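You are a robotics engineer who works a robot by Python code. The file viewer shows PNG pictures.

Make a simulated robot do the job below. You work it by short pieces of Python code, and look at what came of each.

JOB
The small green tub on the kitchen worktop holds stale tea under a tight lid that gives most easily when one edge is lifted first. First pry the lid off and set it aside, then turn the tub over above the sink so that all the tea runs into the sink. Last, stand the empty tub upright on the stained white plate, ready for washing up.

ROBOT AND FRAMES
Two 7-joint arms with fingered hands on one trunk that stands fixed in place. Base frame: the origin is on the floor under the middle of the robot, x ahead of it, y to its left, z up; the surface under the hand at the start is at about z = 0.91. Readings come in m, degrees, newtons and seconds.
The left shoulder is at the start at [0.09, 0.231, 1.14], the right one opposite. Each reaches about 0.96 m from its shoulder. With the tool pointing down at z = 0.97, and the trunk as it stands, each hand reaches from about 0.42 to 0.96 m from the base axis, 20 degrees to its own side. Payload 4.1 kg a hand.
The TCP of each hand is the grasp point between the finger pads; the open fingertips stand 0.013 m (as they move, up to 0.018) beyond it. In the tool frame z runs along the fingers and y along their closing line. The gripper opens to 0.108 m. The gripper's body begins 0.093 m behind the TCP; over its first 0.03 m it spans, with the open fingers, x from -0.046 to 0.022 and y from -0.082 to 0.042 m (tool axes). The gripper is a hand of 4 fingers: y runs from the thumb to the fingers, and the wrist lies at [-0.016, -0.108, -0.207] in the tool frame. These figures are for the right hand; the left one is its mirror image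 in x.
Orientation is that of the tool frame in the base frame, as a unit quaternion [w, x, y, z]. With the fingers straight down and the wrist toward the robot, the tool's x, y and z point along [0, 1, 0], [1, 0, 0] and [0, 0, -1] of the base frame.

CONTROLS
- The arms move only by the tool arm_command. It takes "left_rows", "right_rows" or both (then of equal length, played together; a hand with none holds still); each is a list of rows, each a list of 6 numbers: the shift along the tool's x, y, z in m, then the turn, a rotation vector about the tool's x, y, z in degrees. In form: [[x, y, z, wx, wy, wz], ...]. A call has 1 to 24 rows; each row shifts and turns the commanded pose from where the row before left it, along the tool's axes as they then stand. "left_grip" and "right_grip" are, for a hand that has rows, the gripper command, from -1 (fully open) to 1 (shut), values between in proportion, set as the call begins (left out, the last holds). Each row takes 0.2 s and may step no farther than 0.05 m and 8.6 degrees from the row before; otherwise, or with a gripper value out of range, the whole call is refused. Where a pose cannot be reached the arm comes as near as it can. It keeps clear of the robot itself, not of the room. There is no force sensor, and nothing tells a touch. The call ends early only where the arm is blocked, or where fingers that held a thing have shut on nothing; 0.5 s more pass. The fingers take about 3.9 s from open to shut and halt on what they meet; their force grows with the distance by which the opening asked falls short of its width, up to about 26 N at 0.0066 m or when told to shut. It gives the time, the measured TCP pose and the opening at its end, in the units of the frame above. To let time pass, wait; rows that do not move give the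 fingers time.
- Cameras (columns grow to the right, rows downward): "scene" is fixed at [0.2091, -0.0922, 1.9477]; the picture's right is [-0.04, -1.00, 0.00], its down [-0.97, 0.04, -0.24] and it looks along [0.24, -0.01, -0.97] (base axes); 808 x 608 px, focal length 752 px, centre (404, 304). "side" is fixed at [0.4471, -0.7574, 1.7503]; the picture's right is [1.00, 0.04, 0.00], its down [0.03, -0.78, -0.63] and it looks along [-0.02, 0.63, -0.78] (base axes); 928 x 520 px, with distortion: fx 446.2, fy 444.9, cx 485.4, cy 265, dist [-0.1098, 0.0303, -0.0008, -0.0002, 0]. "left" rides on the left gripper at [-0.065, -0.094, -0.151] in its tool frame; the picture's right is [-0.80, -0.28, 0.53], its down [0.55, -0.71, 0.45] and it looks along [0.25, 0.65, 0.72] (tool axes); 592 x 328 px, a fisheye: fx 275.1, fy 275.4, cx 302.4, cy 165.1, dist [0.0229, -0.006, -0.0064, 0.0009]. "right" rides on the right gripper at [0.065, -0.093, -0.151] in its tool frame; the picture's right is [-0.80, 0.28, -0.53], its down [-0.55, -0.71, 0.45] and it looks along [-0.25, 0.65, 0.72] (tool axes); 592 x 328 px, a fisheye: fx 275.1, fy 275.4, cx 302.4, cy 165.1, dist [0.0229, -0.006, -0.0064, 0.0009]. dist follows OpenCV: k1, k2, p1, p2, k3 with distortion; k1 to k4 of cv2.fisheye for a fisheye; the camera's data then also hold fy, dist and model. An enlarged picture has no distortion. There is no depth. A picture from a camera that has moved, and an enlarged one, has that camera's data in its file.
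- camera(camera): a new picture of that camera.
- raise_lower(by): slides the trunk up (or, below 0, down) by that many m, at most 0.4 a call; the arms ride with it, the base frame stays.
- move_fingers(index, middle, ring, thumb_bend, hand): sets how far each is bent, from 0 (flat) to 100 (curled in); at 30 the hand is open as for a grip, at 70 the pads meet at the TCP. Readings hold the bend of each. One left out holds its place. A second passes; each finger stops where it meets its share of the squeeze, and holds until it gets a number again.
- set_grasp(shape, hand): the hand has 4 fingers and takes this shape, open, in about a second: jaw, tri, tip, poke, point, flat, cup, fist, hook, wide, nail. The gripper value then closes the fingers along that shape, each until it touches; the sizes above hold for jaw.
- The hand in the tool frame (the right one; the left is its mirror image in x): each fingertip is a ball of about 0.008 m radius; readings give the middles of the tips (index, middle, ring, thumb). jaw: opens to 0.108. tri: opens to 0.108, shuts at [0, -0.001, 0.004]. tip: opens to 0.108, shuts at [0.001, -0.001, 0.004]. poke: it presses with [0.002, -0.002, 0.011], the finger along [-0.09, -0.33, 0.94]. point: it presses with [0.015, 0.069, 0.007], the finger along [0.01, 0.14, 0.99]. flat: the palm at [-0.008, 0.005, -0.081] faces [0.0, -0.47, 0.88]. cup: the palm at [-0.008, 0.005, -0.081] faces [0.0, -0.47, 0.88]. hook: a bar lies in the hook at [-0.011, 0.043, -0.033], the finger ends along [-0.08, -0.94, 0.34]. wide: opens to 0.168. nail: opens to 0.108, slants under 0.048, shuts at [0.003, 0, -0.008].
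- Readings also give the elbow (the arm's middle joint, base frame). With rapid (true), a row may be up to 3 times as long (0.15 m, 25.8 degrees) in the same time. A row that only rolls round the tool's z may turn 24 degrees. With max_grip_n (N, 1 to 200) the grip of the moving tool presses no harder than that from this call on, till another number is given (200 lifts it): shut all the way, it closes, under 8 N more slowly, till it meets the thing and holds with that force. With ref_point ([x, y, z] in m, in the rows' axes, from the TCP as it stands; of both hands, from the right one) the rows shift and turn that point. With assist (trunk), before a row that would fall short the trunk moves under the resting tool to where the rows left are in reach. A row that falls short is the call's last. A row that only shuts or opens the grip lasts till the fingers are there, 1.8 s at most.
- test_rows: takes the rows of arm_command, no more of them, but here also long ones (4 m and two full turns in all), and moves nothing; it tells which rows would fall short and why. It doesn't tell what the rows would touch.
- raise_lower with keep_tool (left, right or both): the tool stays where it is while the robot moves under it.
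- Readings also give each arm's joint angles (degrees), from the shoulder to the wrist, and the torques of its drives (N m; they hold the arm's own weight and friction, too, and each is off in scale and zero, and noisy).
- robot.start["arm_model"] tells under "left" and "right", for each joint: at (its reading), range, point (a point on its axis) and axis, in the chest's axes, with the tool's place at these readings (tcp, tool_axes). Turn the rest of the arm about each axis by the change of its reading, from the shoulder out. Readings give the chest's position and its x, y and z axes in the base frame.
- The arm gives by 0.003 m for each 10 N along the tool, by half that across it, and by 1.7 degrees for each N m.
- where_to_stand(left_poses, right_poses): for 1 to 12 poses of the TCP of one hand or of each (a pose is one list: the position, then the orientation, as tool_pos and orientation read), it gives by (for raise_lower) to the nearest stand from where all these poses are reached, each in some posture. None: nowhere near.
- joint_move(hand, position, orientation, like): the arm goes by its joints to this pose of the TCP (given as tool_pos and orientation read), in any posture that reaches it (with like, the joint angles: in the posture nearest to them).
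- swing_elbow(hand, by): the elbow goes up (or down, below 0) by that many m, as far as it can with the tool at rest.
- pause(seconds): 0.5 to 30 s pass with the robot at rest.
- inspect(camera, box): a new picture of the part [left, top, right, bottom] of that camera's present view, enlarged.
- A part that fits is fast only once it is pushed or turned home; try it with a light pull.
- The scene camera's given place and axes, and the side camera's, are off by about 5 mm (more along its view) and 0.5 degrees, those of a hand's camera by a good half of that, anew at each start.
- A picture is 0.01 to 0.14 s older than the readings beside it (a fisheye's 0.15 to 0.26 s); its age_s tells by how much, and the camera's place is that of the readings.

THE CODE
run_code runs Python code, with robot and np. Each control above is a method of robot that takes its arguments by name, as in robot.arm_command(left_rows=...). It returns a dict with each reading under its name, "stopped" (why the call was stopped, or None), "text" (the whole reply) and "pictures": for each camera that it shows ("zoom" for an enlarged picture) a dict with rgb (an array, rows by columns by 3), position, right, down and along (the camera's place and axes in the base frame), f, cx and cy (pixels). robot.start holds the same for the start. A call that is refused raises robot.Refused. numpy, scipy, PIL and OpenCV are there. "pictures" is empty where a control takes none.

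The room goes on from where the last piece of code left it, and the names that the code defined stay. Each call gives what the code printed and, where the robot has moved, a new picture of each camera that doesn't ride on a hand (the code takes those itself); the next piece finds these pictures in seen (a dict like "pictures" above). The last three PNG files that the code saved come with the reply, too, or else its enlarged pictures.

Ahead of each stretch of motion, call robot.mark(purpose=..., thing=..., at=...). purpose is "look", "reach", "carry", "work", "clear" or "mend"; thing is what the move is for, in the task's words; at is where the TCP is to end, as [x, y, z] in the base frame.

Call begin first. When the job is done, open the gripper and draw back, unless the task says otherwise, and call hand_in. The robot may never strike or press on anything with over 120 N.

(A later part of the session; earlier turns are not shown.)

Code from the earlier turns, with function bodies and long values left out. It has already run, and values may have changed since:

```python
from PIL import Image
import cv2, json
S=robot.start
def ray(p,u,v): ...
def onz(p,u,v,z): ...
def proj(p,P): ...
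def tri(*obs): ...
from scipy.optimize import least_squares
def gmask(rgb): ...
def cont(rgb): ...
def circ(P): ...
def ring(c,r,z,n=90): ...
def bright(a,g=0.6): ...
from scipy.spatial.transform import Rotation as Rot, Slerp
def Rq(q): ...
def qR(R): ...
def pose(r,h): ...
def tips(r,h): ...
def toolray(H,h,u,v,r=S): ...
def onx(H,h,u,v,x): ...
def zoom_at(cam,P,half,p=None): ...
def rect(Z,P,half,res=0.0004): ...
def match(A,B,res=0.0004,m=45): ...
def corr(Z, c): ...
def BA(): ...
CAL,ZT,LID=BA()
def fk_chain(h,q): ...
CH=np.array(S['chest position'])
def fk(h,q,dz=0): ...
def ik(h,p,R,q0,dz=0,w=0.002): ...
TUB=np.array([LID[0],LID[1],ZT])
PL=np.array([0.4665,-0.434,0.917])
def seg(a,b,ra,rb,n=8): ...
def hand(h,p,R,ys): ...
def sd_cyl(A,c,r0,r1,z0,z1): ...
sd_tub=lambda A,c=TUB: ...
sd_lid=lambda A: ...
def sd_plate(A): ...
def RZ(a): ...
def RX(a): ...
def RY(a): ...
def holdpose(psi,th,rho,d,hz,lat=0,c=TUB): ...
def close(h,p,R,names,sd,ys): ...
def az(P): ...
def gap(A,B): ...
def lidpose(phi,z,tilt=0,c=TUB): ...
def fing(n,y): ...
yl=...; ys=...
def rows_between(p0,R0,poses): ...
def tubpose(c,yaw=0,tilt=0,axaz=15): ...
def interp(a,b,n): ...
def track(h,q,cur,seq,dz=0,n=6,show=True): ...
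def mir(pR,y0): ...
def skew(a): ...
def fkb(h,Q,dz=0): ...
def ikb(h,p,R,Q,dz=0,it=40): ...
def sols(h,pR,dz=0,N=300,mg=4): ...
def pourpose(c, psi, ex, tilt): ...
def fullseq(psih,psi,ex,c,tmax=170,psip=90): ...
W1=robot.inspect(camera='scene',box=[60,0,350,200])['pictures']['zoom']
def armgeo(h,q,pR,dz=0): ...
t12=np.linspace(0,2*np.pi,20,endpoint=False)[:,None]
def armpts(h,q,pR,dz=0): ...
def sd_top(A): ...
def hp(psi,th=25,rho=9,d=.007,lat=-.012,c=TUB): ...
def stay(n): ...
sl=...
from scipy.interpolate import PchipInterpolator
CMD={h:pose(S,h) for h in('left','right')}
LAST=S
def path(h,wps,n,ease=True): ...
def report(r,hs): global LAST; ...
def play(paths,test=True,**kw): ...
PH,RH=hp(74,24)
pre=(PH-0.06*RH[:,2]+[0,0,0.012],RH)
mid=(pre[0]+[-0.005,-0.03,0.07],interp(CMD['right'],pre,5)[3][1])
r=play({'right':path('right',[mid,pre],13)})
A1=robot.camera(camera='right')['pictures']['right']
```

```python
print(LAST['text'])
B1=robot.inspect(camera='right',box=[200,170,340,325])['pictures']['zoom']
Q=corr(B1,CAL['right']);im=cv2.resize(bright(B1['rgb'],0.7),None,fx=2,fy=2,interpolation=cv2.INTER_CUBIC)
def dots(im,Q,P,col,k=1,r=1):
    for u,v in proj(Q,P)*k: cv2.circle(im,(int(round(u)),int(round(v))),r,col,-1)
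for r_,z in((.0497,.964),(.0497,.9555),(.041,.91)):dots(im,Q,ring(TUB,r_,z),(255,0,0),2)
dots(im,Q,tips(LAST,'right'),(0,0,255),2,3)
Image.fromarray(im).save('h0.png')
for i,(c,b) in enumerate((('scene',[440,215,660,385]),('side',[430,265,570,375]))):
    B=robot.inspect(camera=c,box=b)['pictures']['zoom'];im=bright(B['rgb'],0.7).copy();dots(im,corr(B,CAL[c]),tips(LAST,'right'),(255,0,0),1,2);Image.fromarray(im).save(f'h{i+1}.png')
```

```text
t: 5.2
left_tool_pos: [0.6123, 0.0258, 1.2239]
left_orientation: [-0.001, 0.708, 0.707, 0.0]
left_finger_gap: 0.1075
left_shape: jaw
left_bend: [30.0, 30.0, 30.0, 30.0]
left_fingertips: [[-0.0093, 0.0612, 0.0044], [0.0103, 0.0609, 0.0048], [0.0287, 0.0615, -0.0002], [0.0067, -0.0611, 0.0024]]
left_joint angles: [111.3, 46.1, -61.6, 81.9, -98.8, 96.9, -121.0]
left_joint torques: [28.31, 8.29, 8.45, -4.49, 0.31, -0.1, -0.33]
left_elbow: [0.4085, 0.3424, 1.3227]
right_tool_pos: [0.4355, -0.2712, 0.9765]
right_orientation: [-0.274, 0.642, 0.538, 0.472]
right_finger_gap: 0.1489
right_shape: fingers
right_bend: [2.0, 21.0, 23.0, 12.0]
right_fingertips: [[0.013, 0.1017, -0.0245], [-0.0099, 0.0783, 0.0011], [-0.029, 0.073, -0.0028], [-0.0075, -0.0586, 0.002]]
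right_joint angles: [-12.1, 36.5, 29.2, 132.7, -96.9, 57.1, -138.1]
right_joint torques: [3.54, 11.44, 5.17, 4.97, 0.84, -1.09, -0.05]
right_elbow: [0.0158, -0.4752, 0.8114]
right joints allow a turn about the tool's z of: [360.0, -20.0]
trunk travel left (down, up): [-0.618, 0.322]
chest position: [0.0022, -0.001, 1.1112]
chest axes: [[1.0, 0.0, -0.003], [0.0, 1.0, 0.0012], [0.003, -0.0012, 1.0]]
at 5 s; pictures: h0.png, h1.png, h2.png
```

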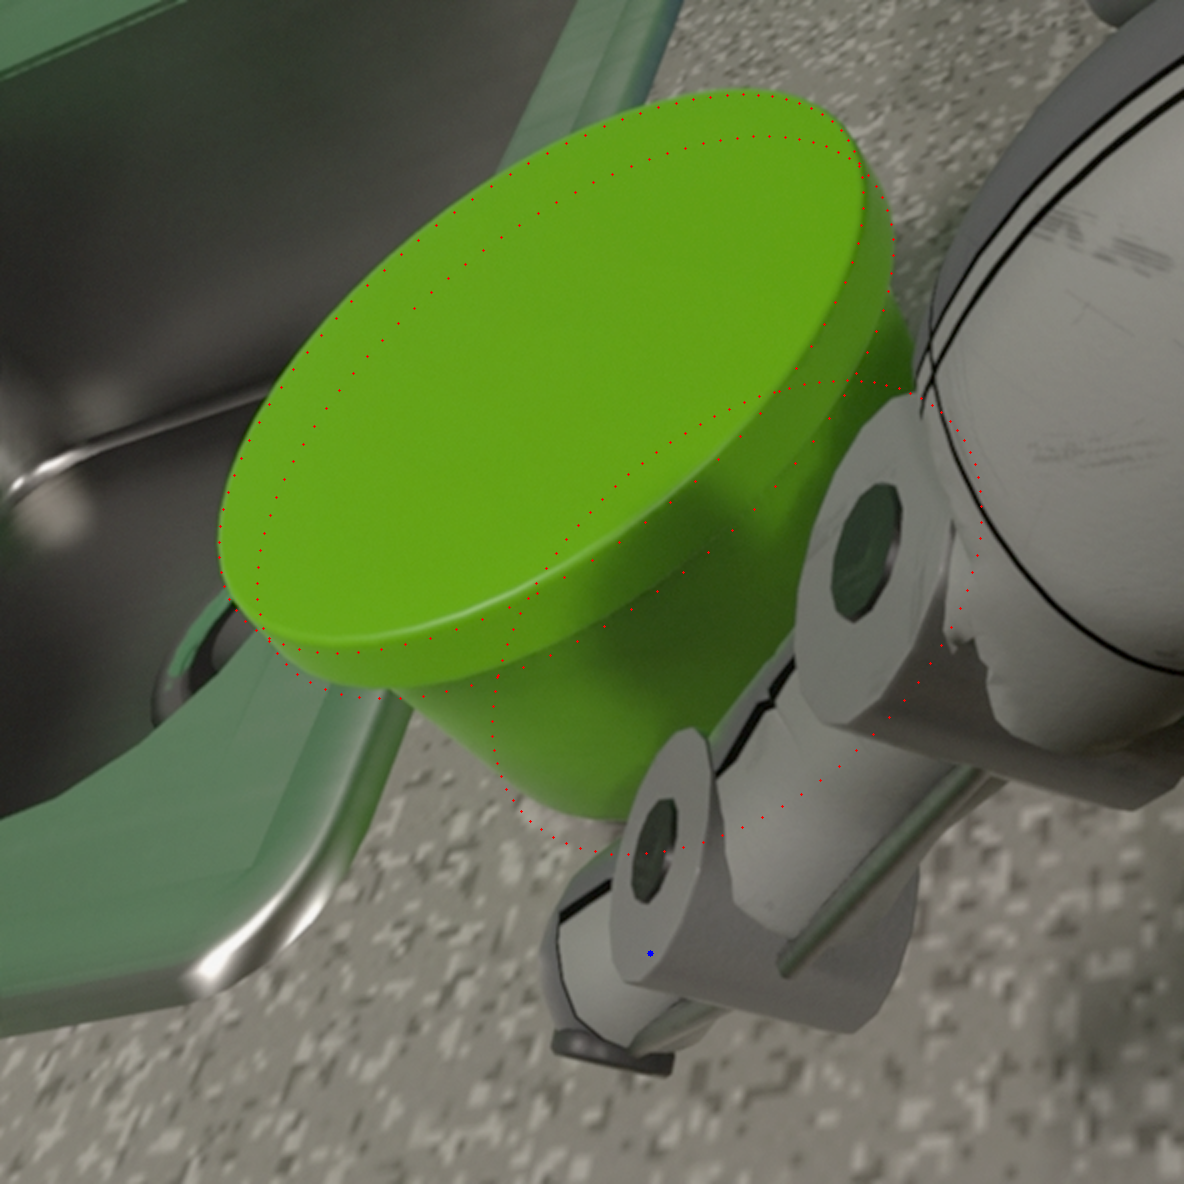

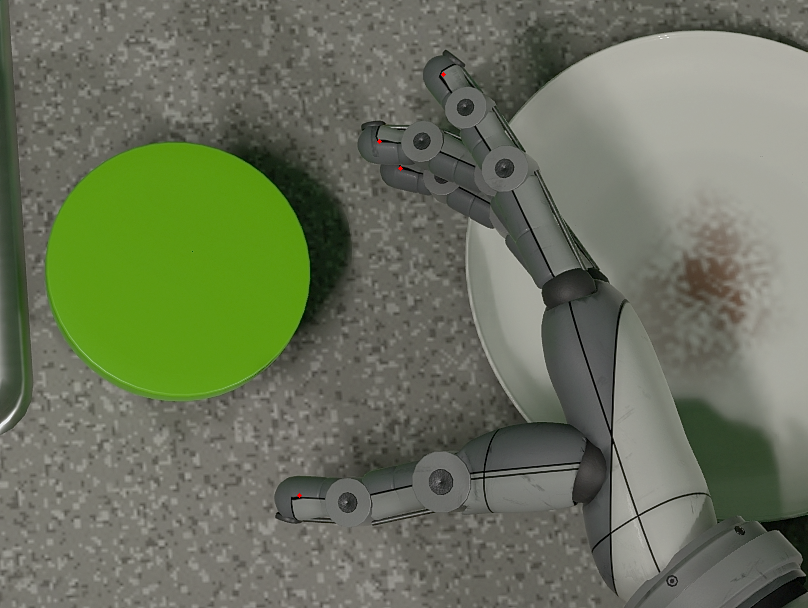

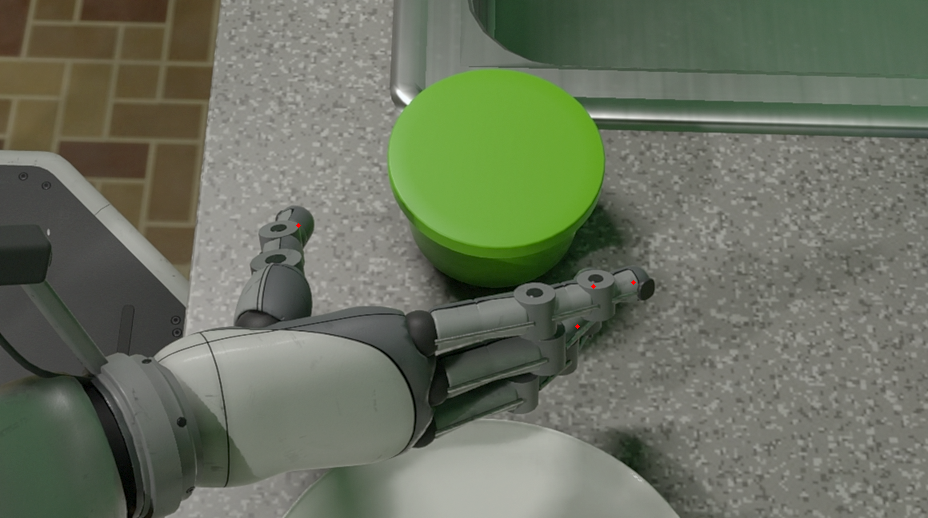

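```python
Q=corr(B1,CAL['right'])
for u,v in ((392,691),(440,727),(490,763),(893,299),(912,343)):
    o,d=ray(Q,u/2,v/2);s=((TUB-o)[:2]@d[:2])/(d[:2]@d[:2]);X=o+s*d;print(np.linalg.norm((X-TUB)[:2]).round(4),(X[2]-ZT).round(4))
Bs=corr(robot.inspect(camera='scene',box=[440,215,660,385])['pictures']['zoom'],CAL['scene']);Bd=corr(B,CAL['side'])
p,R=pose(LAST,'right')
for n,a,b,c in(('mp',(441,481),(277,258),(866/2,552/2)),('ip',(348,502),(278,228),(654/2,850/2))):
    X,e=tri((Bs,*a),(Bd,*b),(Q,*c));print(n,R.T@(X-p),np.round(e,4))
for n,a,b in(('th tip',(295,497),(294,224)),('idx tip',(443,72),(632,284)),('idx pip',(505,168),(534,292))):
    X,e=tri((Bs,*a),(Bd,*b));print(n,R.T@(X-p),X,np.round(e,4))
print(tips(LAST,'right'))
top=[(219,540),(270,397),(400,252),(560,138),(740,89),(830,122)];und=[(375,688),(500,664),(600,622),(700,552),(830,413),(892,250)]
for z in (.964,.965,.966):print(z,circ([onz(Q,u/2,v/2,z-.001) for u,v in top]+[onz(Q,u/2,v/2,z-.0088) for u,v in und]))
```

```text
0.0428 0.0299
0.0415 0.0203
0.0399 0.0099
0.0433 0.0274
0.0422 0.0191
mp [ 0.0125 -0.0442 -0.0547] [0.0005 0.0001 0.0004]
ip [ 0.0052 -0.0578 -0.0211] [0.0005 0.0005 0.0006]
th tip [-0.0075 -0.0602  0.0028] [ 0.3794 -0.2557  0.9592] [0.0008 0.0008]
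idx tip [ 0.0122  0.1018 -0.0243] [ 0.5244 -0.3144  1.0132] [0.0007 0.0007]
idx pip [ 0.0208  0.0686 -0.0561] [ 0.4827 -0.329   1.0286] [0. 0.]
[[ 0.5242 -0.3142  1.014 ]
 [ 0.5105 -0.2957  0.9794]
 [ 0.5047 -0.3059  0.9629]
 [ 0.3806 -0.2569  0.9598]]
0.964 (array([ 0.4716, -0.2173,  0.0506]), np.float64(0.0006302714972670455))
0.965 (array([ 0.4702, -0.2184,  0.0501]), np.float64(0.0006148429143926961))
0.966 (array([ 0.4688, -0.2195,  0.0497]), np.float64(0.0005994738477439156))
at 5 s; pictures: 092_zoom.png
```

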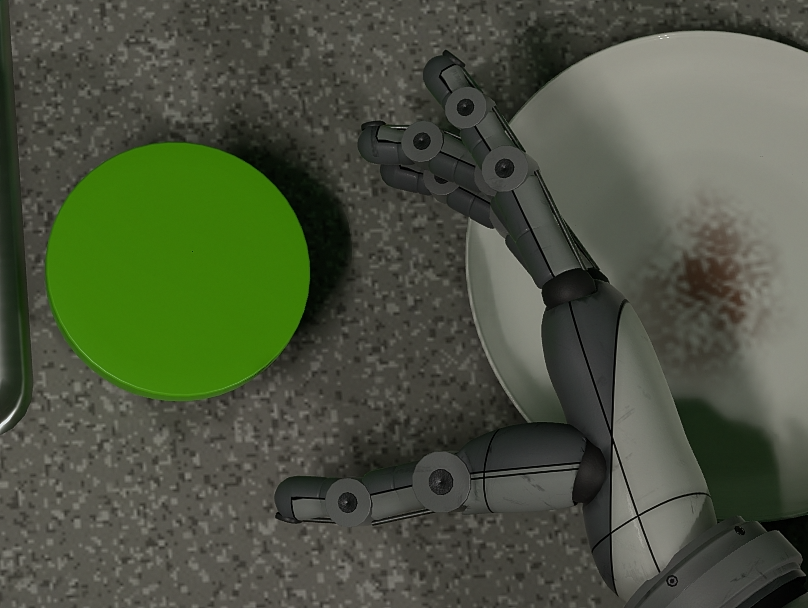

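```python
RW=(0.0385,0.047)
CMD['right']=(pose(LAST,'right')[0]+[0.0002,-0.0004,-0.0004],CMD['right'][1])
robot.mark(purpose='reach',thing='small green tub',at=PH.tolist())
r=play({'right':path('right',[(PH-0.02*RH[:,2]+[0,0,0.001],RH),(PH,RH)],7)})
def look(h='right',boxes=(('scene',[420,215,640,385]),('side',[440,255,580,365])),cam=True,g=0.7):
    global V;V={}
    for i,(c,b) in enumerate(list(boxes)+([(h,[200,90,420,328] if h=='right' else [180,90,400,328])] if cam else [])):
        B=robot.inspect(camera=c,box=b)['pictures']['zoom'];V[c]=corr(B,CAL[c]);Image.fromarray(bright(B['rgb'],g)).save(f'h{i}.png')
look();print(tips(LAST,'right')-TUB)
```

```text
t 7.1 stopped None
right [ 0.4547 -0.2221  0.9392] err mm [-1.1 -0.3 -0. ] deg [-0.2  0.2  0. ] gap 0.1475 bend [3.0, 21.0, 23.0, 12.0]
  q [-9.9, 30.7, 19.9, 133.3, -107.7, 55.1, -137.3] elbow [0.0301, -0.4449, 0.789] clear top/plate 0.015 0.02 tq [4.92, 9.33, 3.27, 5.93, 0.81, -1.09, 0.01]
  tips [[0.0126, 0.0993, -0.0239], [-0.0099, 0.0783, 0.0011], [-0.029, 0.073, -0.0028], [-0.0075, -0.0586, 0.002]]
[[ 0.0721 -0.0456  0.0655]
 [ 0.0604 -0.0282  0.0319]
 [ 0.0546 -0.0384  0.0154]
 [-0.0694  0.0107  0.0125]]
at 7 s; pictures: scene, side, h0.png, h1.png, h2.png
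```

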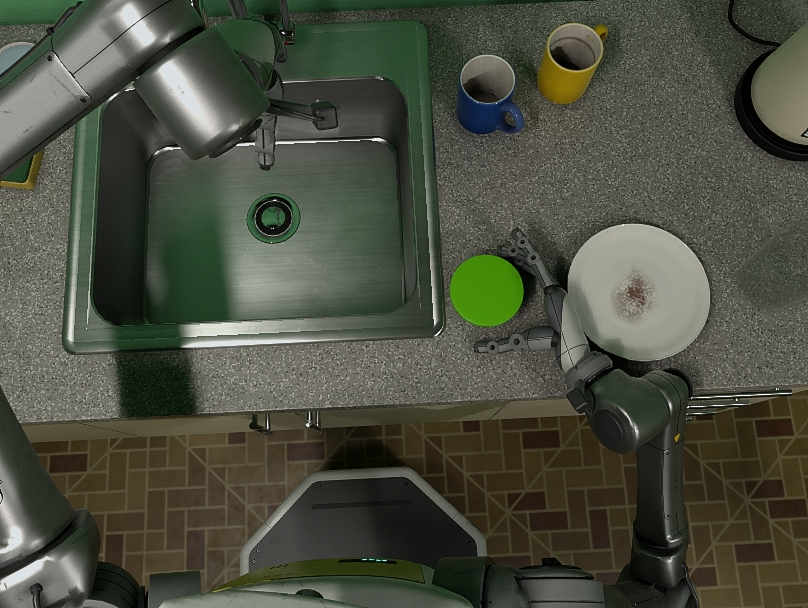

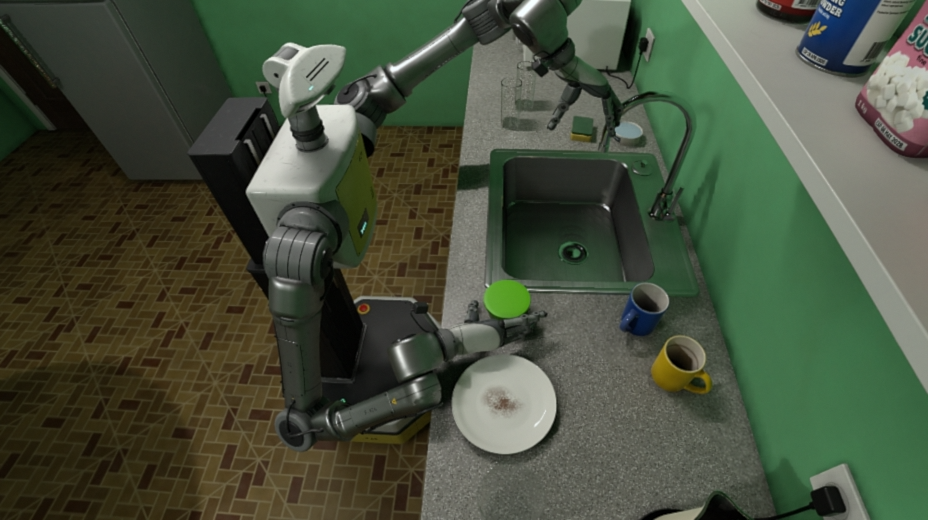

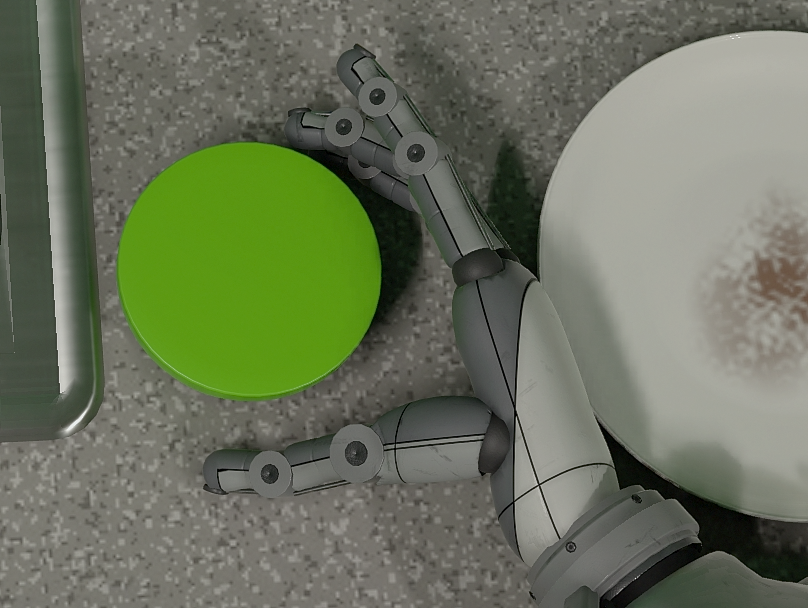

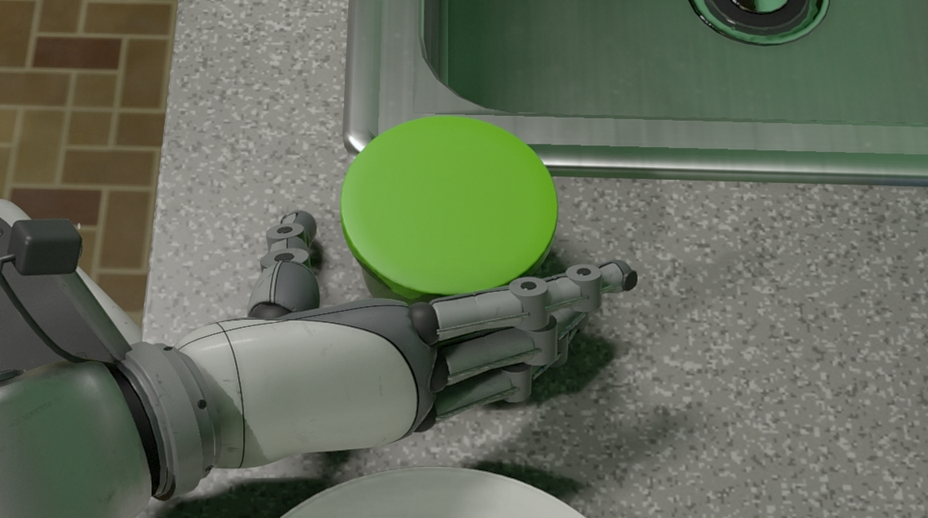

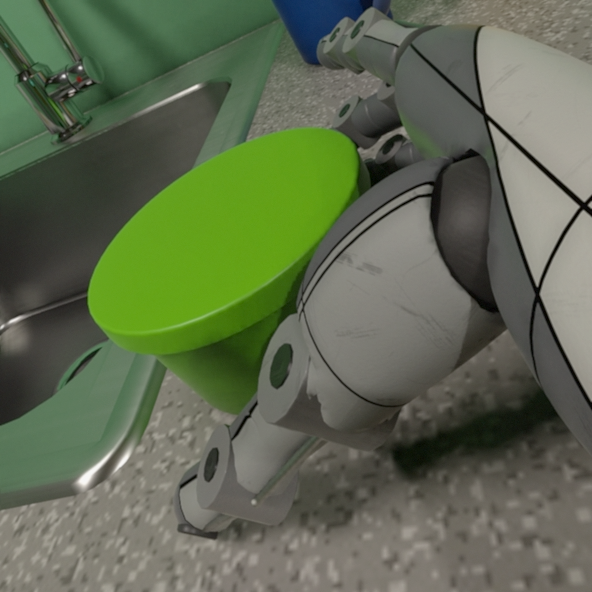

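```python
r=robot.move_fingers(hand='right',middle=70,ring=70,thumb_bend=70);report(r,['right'])
look();print(tips(LAST,'right')-TUB)
```

```text
t 8.4 stopped None
right [ 0.4549 -0.2218  0.939 ] err mm [-0.9  0.  -0.2] deg [-0.2  0.2  0. ] gap 0.1287 bend [3.0, 34.0, 42.0, 30.0]
  q [-9.9, 30.7, 19.9, 133.3, -107.8, 55.1, -137.3] elbow [0.0301, -0.4449, 0.789] clear top/plate 0.015 0.019 tq [4.49, 8.71, 4.02, 6.03, 1.02, -1.36, 0.07]
  tips [[0.0126, 0.0993, -0.0239], [-0.0069, 0.0544, 0.0076], [-0.0283, 0.044, 0.0026], [-0.0035, -0.0396, 0.0077]]
[[ 0.0723 -0.0453  0.0653]
 [ 0.0399 -0.0146  0.028 ]
 [ 0.0289 -0.0253  0.0092]
 [-0.0495  0.0124  0.0166]]
at 8 s; pictures: scene, side, h0.png, h1.png, h2.png
```

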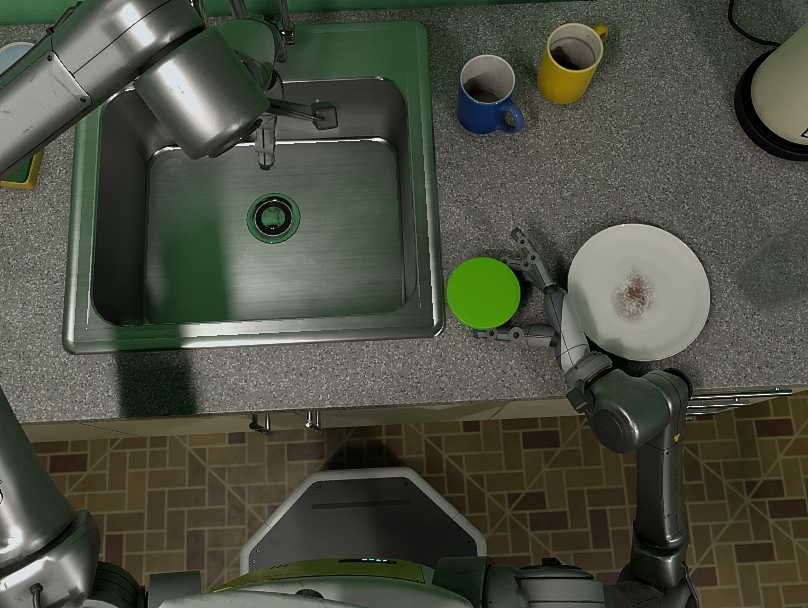

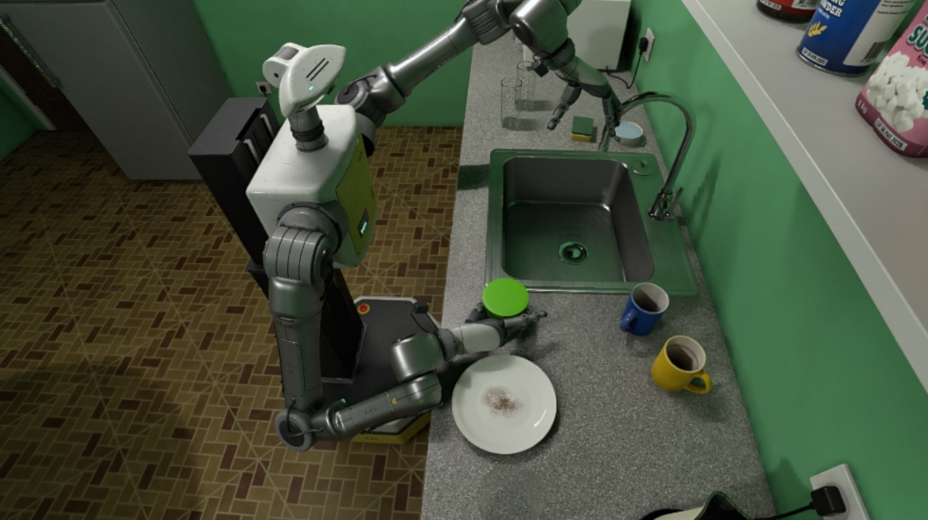

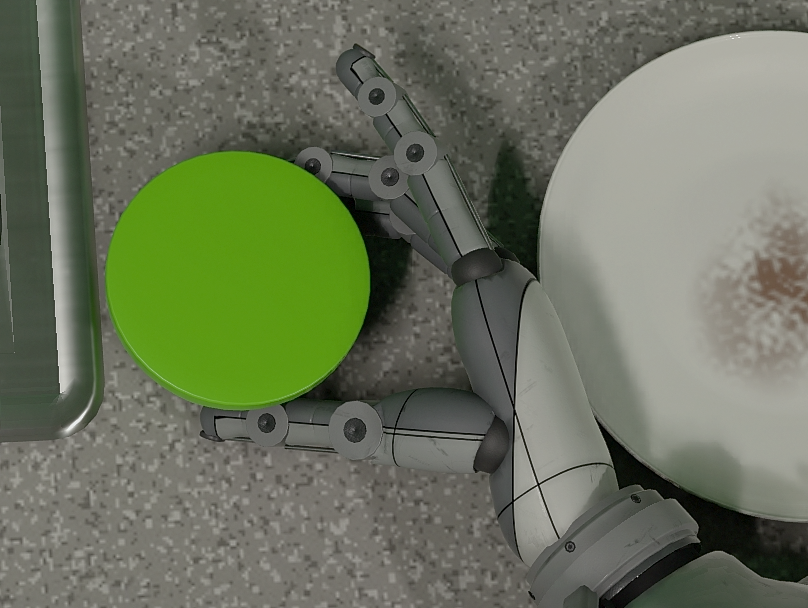

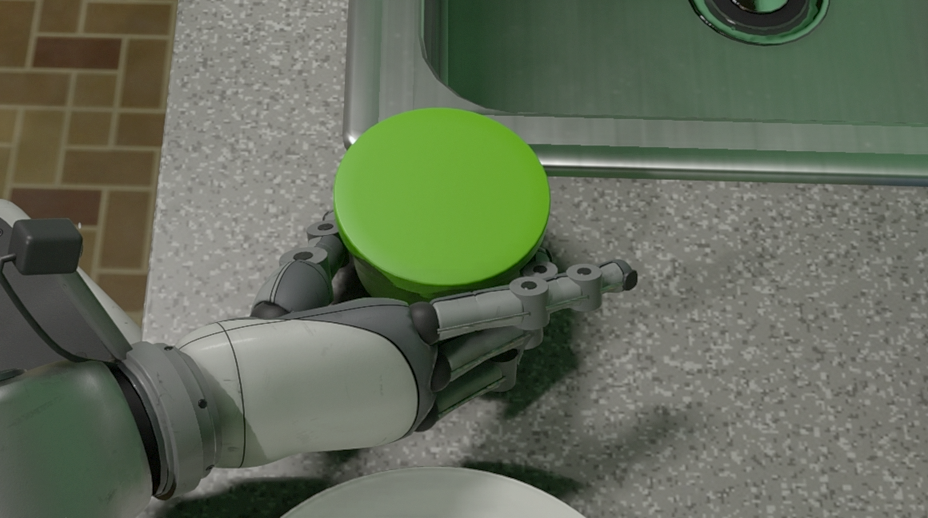

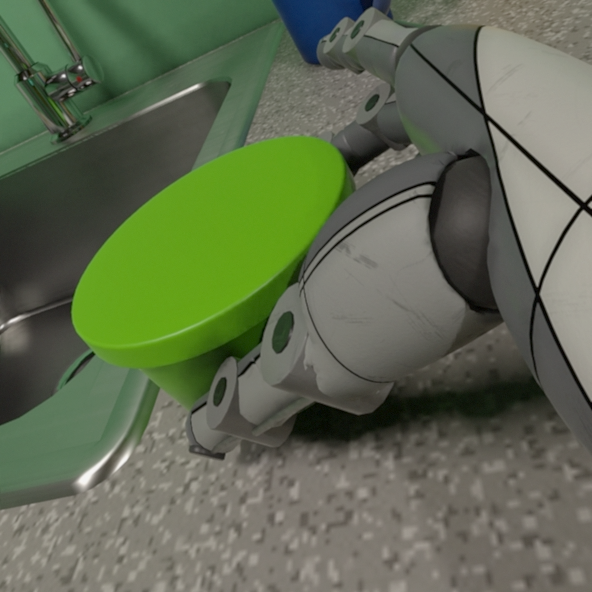

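```python
def gm2(rgb):
    r,g,b=[rgb[...,i].astype(float) for i in range(3)]
    m=((g>1.3*r)&(g>2.6*b)&(g>45)).astype(np.uint8)
    m=cv2.morphologyEx(m,cv2.MORPH_OPEN,np.ones((3,3),np.uint8))
    n,l,st,_=cv2.connectedComponentsWithStats(m)
    return (l==1+np.argmax(st[1:,4])).astype(np.uint8)
def lidpts3(x,rings=((0.0492,0),(0.0499,-0.001),(0.0499,-0.0086))):
    R=Rot.from_rotvec([x[3],x[4],0]).as_matrix()
    return np.vstack([ring([0,0],r_,z,72) for r_,z in rings])@R.T+x[:3]
def fitlid(views,x0,rings=((0.0492,0),(0.0499,-0.001),(0.0499,-0.0086))):
    cs=[max(cv2.findContours(gm2(Q['rgb']),cv2.RETR_EXTERNAL,cv2.CHAIN_APPROX_NONE)[0],key=len)[::8,0]+0.5 for Q in views]
    def f(x):
        r=[]
        for Q,c in zip(views,cs):
            hull=cv2.convexHull(proj(Q,lidpts3(x,rings)).astype(np.float32));sc=((x0[:3]-Q['position'])@Q['along'])/Q['f']
            r+=[cv2.pointPolygonTest(hull,(float(u),float(v)),True)*sc for u,v in c]
        return np.array(r)
    x=np.array(x0,float)
    def jac(x):
        f0=f(x);return np.stack([(f(x+np.eye(5)[i]*e)-f0)/e for i,e in enumerate((1e-4,1e-4,1e-4,2e-3,2e-3))],1)
    for fs in(0.002,0.0005): s=least_squares(f,x,jac=jac,loss='cauchy',f_scale=fs,x_scale=[.001]*3+[.02]*2);x=s.x
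    print('centre',x[:3],'tilt deg about x,y',np.degrees(x[3:]).round(1),'inliers',(np.abs(s.fun)<0.0007).mean().round(2));return x
x0=np.array([*LID[:3],0,0])
fitlid([Bs,Bd,corr(B1,CAL['right'])],x0)
xl=fitlid(list(V.values()),x0)
for n,a,b,c in(('mp',(355,430),(307,257),(283,332)),('ip',(266,423),(324,228),(219,391))):
    X,e=tri((V['scene'],*a),(V['side'],*b),(V['right'],*c));print(n,X-[*xl[:2],ZT],np.round(e,4))
print('mid dip',tri((V['scene'],313,165),(V['side'],540,269))[0]-[*xl[:2],ZT],'mid pip',tri((V['scene'],389,177),(V['right'],371,103))[0]-[*xl[:2],ZT])
```

```text
centre [ 0.4694 -0.2188  0.9633] tilt deg about x,y [ 2.  -1.8] inliers 0.53
centre [ 0.4661 -0.2138  0.9647] tilt deg about x,y [-0.4  0.8] inliers 0.69
mp [-0.0611 -0.0382  0.0565] [0.0008 0.0009 0.0006]
ip [-0.0538 -0.0086  0.0366] [0.0004 0.0009 0.0006]
mid dip [ 0.045  -0.0333  0.0441] mid pip [ 0.035  -0.0597  0.0573]
at 8 s; pictures: none, as the robot has not moved
```

```python
TUB2=np.array([0.4660,-0.2138,ZT])
PLd,RLd=lidpose(4,0.9603,2,TUB2);PLd=PLd-RLd[:,1]*0.005
print(PLd)
robot.mark(purpose='reach',thing='lid of the green tub',at=PLd.tolist())
r=robot.move_fingers(hand='left',index=25,middle=25,ring=26);report(r,['left','right'])
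CMD['left']=((pose(r,'left')[0]+CMD['left'][0])/2,CMD['left'][1])
r=play({'left':path('left',[(PLd+[0.012,0.035,0.09],RLd),(PLd+[0,0,0.028],RLd)],13)})
look('left');print(tips(LAST,'left')-TUB2);print(LAST['right_fingertips'],LAST['right_bend'])
```

```text
[ 0.4616 -0.2226  0.9605]
t 10.1 stopped None
left [0.6116 0.0272 1.2257] err mm [-0.2  1.4  1. ] deg [0. 0. 0.] gap 0.1142 bend [26.0, 25.0, 26.0, 27.0]
  q [111.3, 46.3, -61.6, 82.2, -98.8, 96.9, -120.9] elbow [0.4083, 0.3449, 1.3235] clear top/plate 0.338 0.557 tq [27.7, 9.12, 8.63, -4.38, 0.3, -0.04, -0.17]
  tips [[-0.0097, 0.0669, 0.0019], [0.0104, 0.0709, 0.0031], [0.0276, 0.069, -0.0021], [0.0067, -0.0611, 0.0024]]
right [ 0.4549 -0.2217  0.939 ] err mm [-0.9  0.1 -0.2] deg [-0.2  0.2  0. ] gap 0.1282 bend [3.0, 34.0, 42.0, 30.0]
  q [-9.9, 30.7, 19.9, 133.3, -107.8, 55.1, -137.3] elbow [0.0301, -0.4449, 0.789] clear top/plate 0.015 0.019 tq [4.82, 8.58, 4.16, 6.18, 0.98, -1.34, 0.1]
  tips [[0.0126, 0.0993, -0.0239], [-0.0086, 0.0551, 0.0071], [-0.0285, 0.0449, 0.0032], [-0.0035, -0.0396, 0.0077]]
t 13.1 stopped None
left [ 0.4618 -0.2239  0.9892] err mm [ 0.2 -1.3  0.7] deg [-0.1 -0.1 -0.2] gap 0.1149 bend [26.0, 25.0, 26.0, 26.0]
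  q [112.4, 9.3, -75.8, 86.8, -105.0, 92.9, -75.6] elbow [0.4341, 0.1077, 1.2584] clear top/plate 0.208 0.224 tq [25.03, 14.19, 8.57, -4.87, 0.32, 0.38, -0.25]
  tips [[-0.0084, 0.0674, 0.0009], [0.0104, 0.0709, 0.0031], [0.0291, 0.0691, -0.0022], [0.0067, -0.0611, 0.0024]]
[[ 0.0635 -0.014   0.076 ]
 [ 0.0657  0.005   0.0736]
 [ 0.0628  0.0235  0.0789]
 [-0.0657 -0.0075  0.0788]]
[[0.0126, 0.0993, -0.0239], [-0.0086, 0.0551, 0.0071], [-0.0285, 0.0449, 0.0032], [-0.0035, -0.0396, 0.0077]] [3.0, 34.0, 42.0, 30.0]
at 13 s; pictures: scene, side, h0.png, h1.png, h2.png
```

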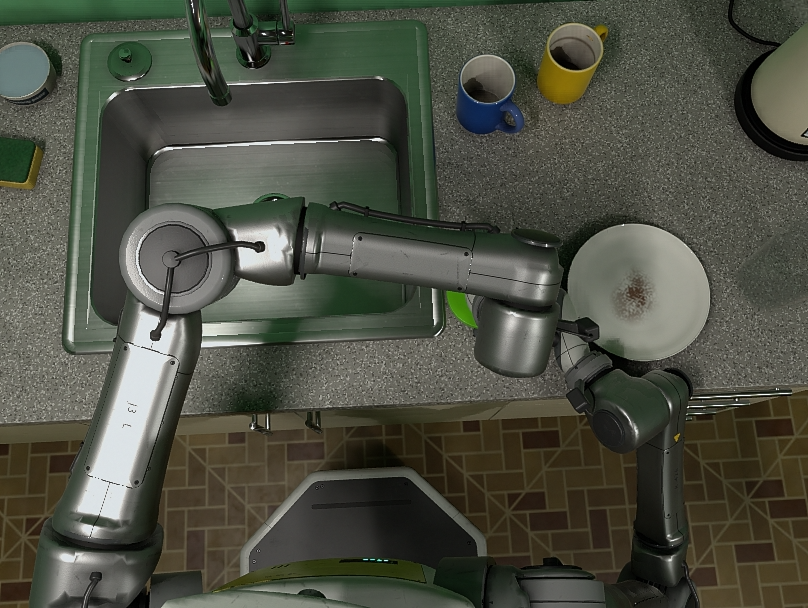

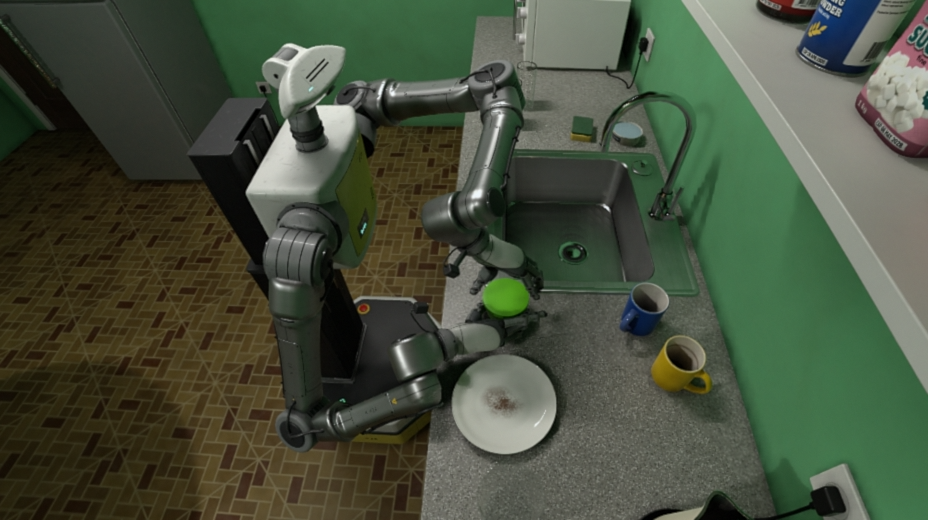

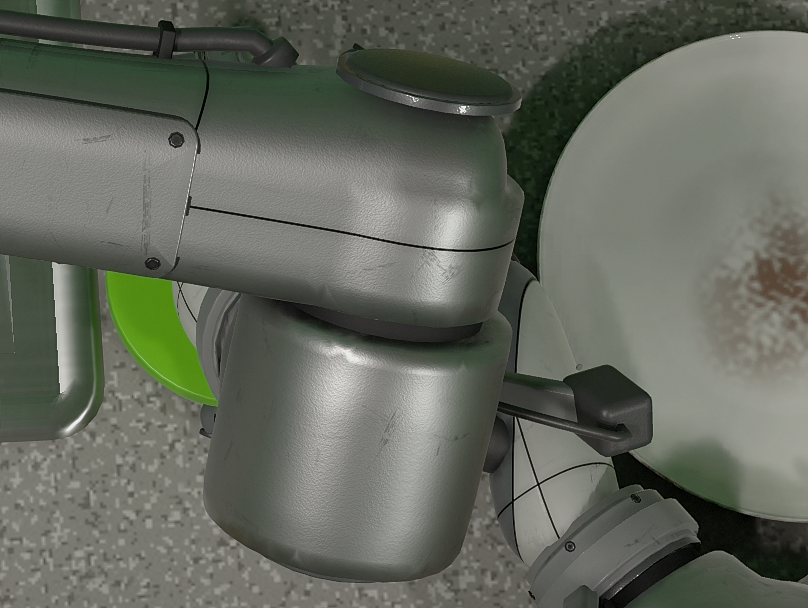

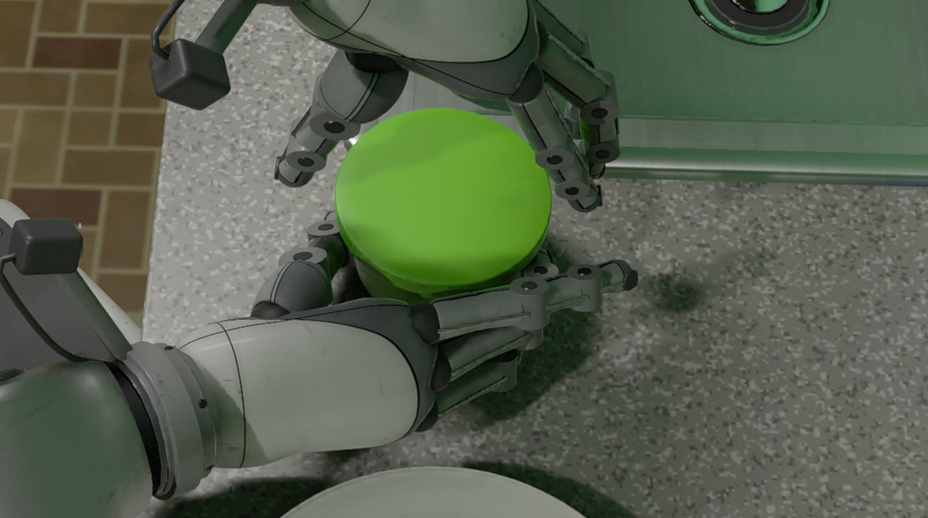

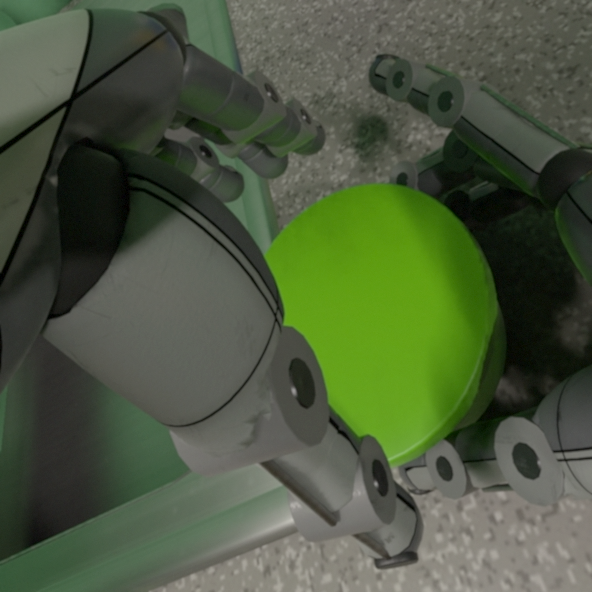

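```python
CMD['left']=(CMD['left'][0]+[0,-0.001,0.0006],CMD['left'][1])
PLd=PLd+[0.0008,0.0005,0]
r=play({'left':path('left',[(PLd,RLd)],5)})
BX=(('side',[452,258,562,335]),('right',[170,90,390,328]))
look('left',BX);print(tips(LAST,'left')-TUB2)
```

```text
t 14.6 stopped None
left [ 0.4603 -0.2219  0.9597] err mm [-2.1  0.2 -0.8] deg [-0.1 -0.1 -0.2] gap 0.1149 bend [26.0, 25.0, 26.0, 26.0]
  q [110.5, 8.4, -77.9, 87.8, -106.9, 91.5, -73.7] elbow [0.4375, 0.1028, 1.2428] clear top/plate 0.179 0.2 tq [24.89, 13.67, 9.03, -4.63, 0.1, 0.32, -0.29]
  tips [[-0.0084, 0.0674, 0.0009], [0.0104, 0.0709, 0.0031], [0.0291, 0.0691, -0.0022], [0.0067, -0.0611, 0.0024]]
[[ 0.062  -0.012   0.0465]
 [ 0.0642  0.007   0.0441]
 [ 0.0613  0.0255  0.0494]
 [-0.0672 -0.0055  0.0493]]
at 15 s; pictures: scene, side, h0.png, h1.png, h2.png
```

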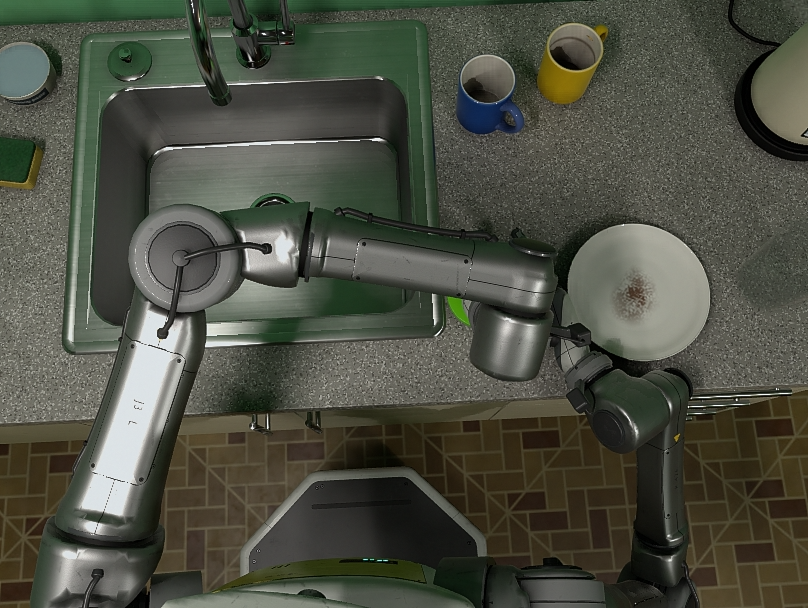

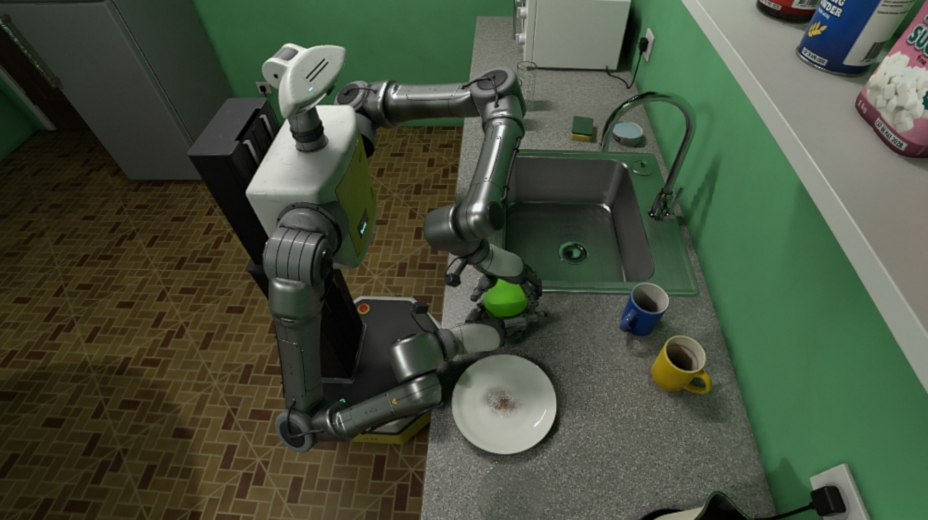

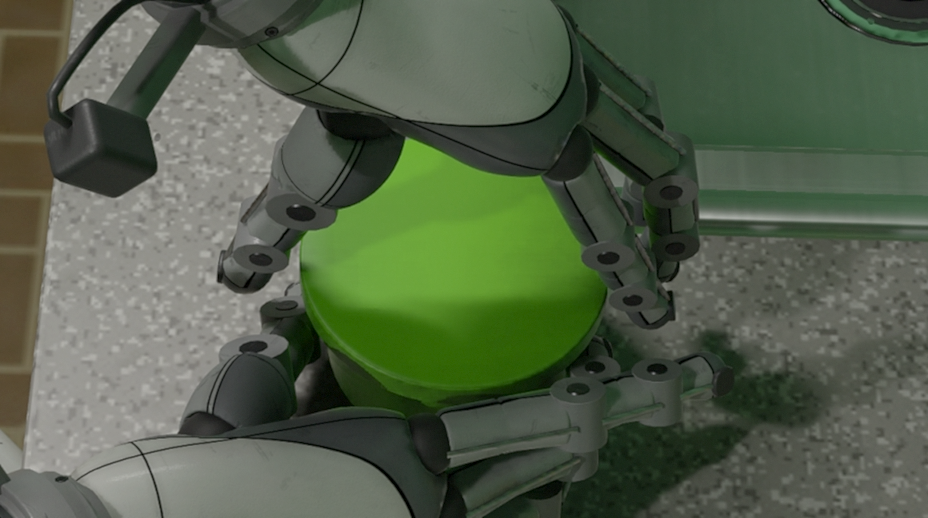

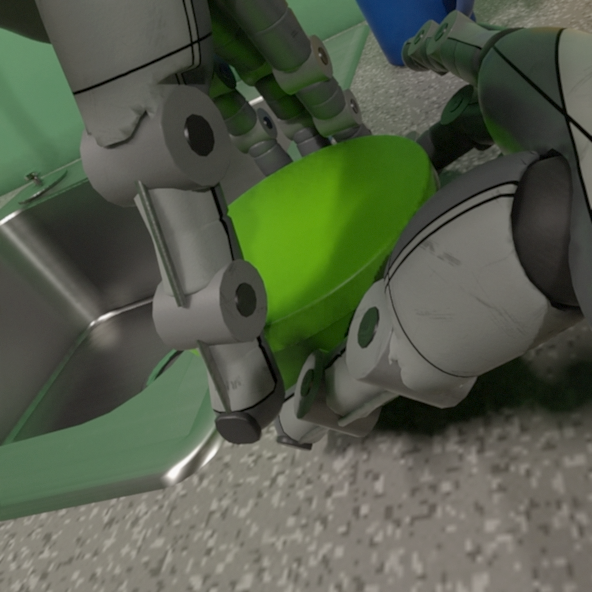

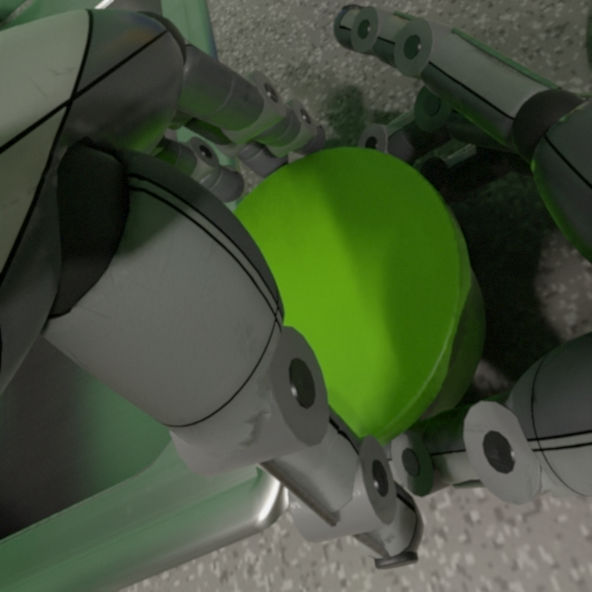

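```python
PLd=PLd+[0.0015,0,0.0008]
r=play({'left':[(PLd,RLd)]*4},left_grip=1);report(r,['right'])
look('left',BX);print(tips(LAST,'left')-TUB2)
```

```text
t 15.8 stopped None
left [ 0.4623 -0.2213  0.9606] err mm [-1.6  0.8 -0.7] deg [-0.2  0.   0.1] gap 0.0973 bend [34.0, 33.0, 35.0, 34.0]
  q [110.5, 8.4, -77.8, 87.5, -106.8, 91.4, -74.0] elbow [0.4375, 0.1028, 1.2428] clear top/plate 0.18 0.2 tq [24.65, 12.72, 9.87, -4.26, 0.61, 0.51, -0.4]
  tips [[-0.009, 0.0553, 0.0054], [0.0102, 0.0579, 0.0045], [0.0279, 0.0548, -0.0002], [0.0059, -0.0513, 0.0036]]
t 15.8 stopped None
right [ 0.4547 -0.2219  0.9391] err mm [-1.1 -0.1 -0.1] deg [-0.3 -0.   0.1] gap 0.1283 bend [3.0, 34.0, 42.0, 30.0]
  q [-9.8, 30.7, 19.9, 133.5, -108.1, 55.2, -137.1] elbow [0.0336, -0.4462, 0.7891] clear top/plate 0.015 0.019 tq [4.38, 8.42, 4.62, 5.93, 0.77, -1.49, 0.07]
  tips [[0.0126, 0.0993, -0.0239], [-0.0069, 0.0547, 0.0075], [-0.0285, 0.0449, 0.0032], [-0.0035, -0.0396, 0.0077]]
[[ 0.0519 -0.0125  0.0432]
 [ 0.0531  0.0068  0.044 ]
 [ 0.0489  0.0243  0.0487]
 [-0.0554 -0.0053  0.0488]]
at 16 s; pictures: scene, side, h0.png, h1.png, h2.png
```

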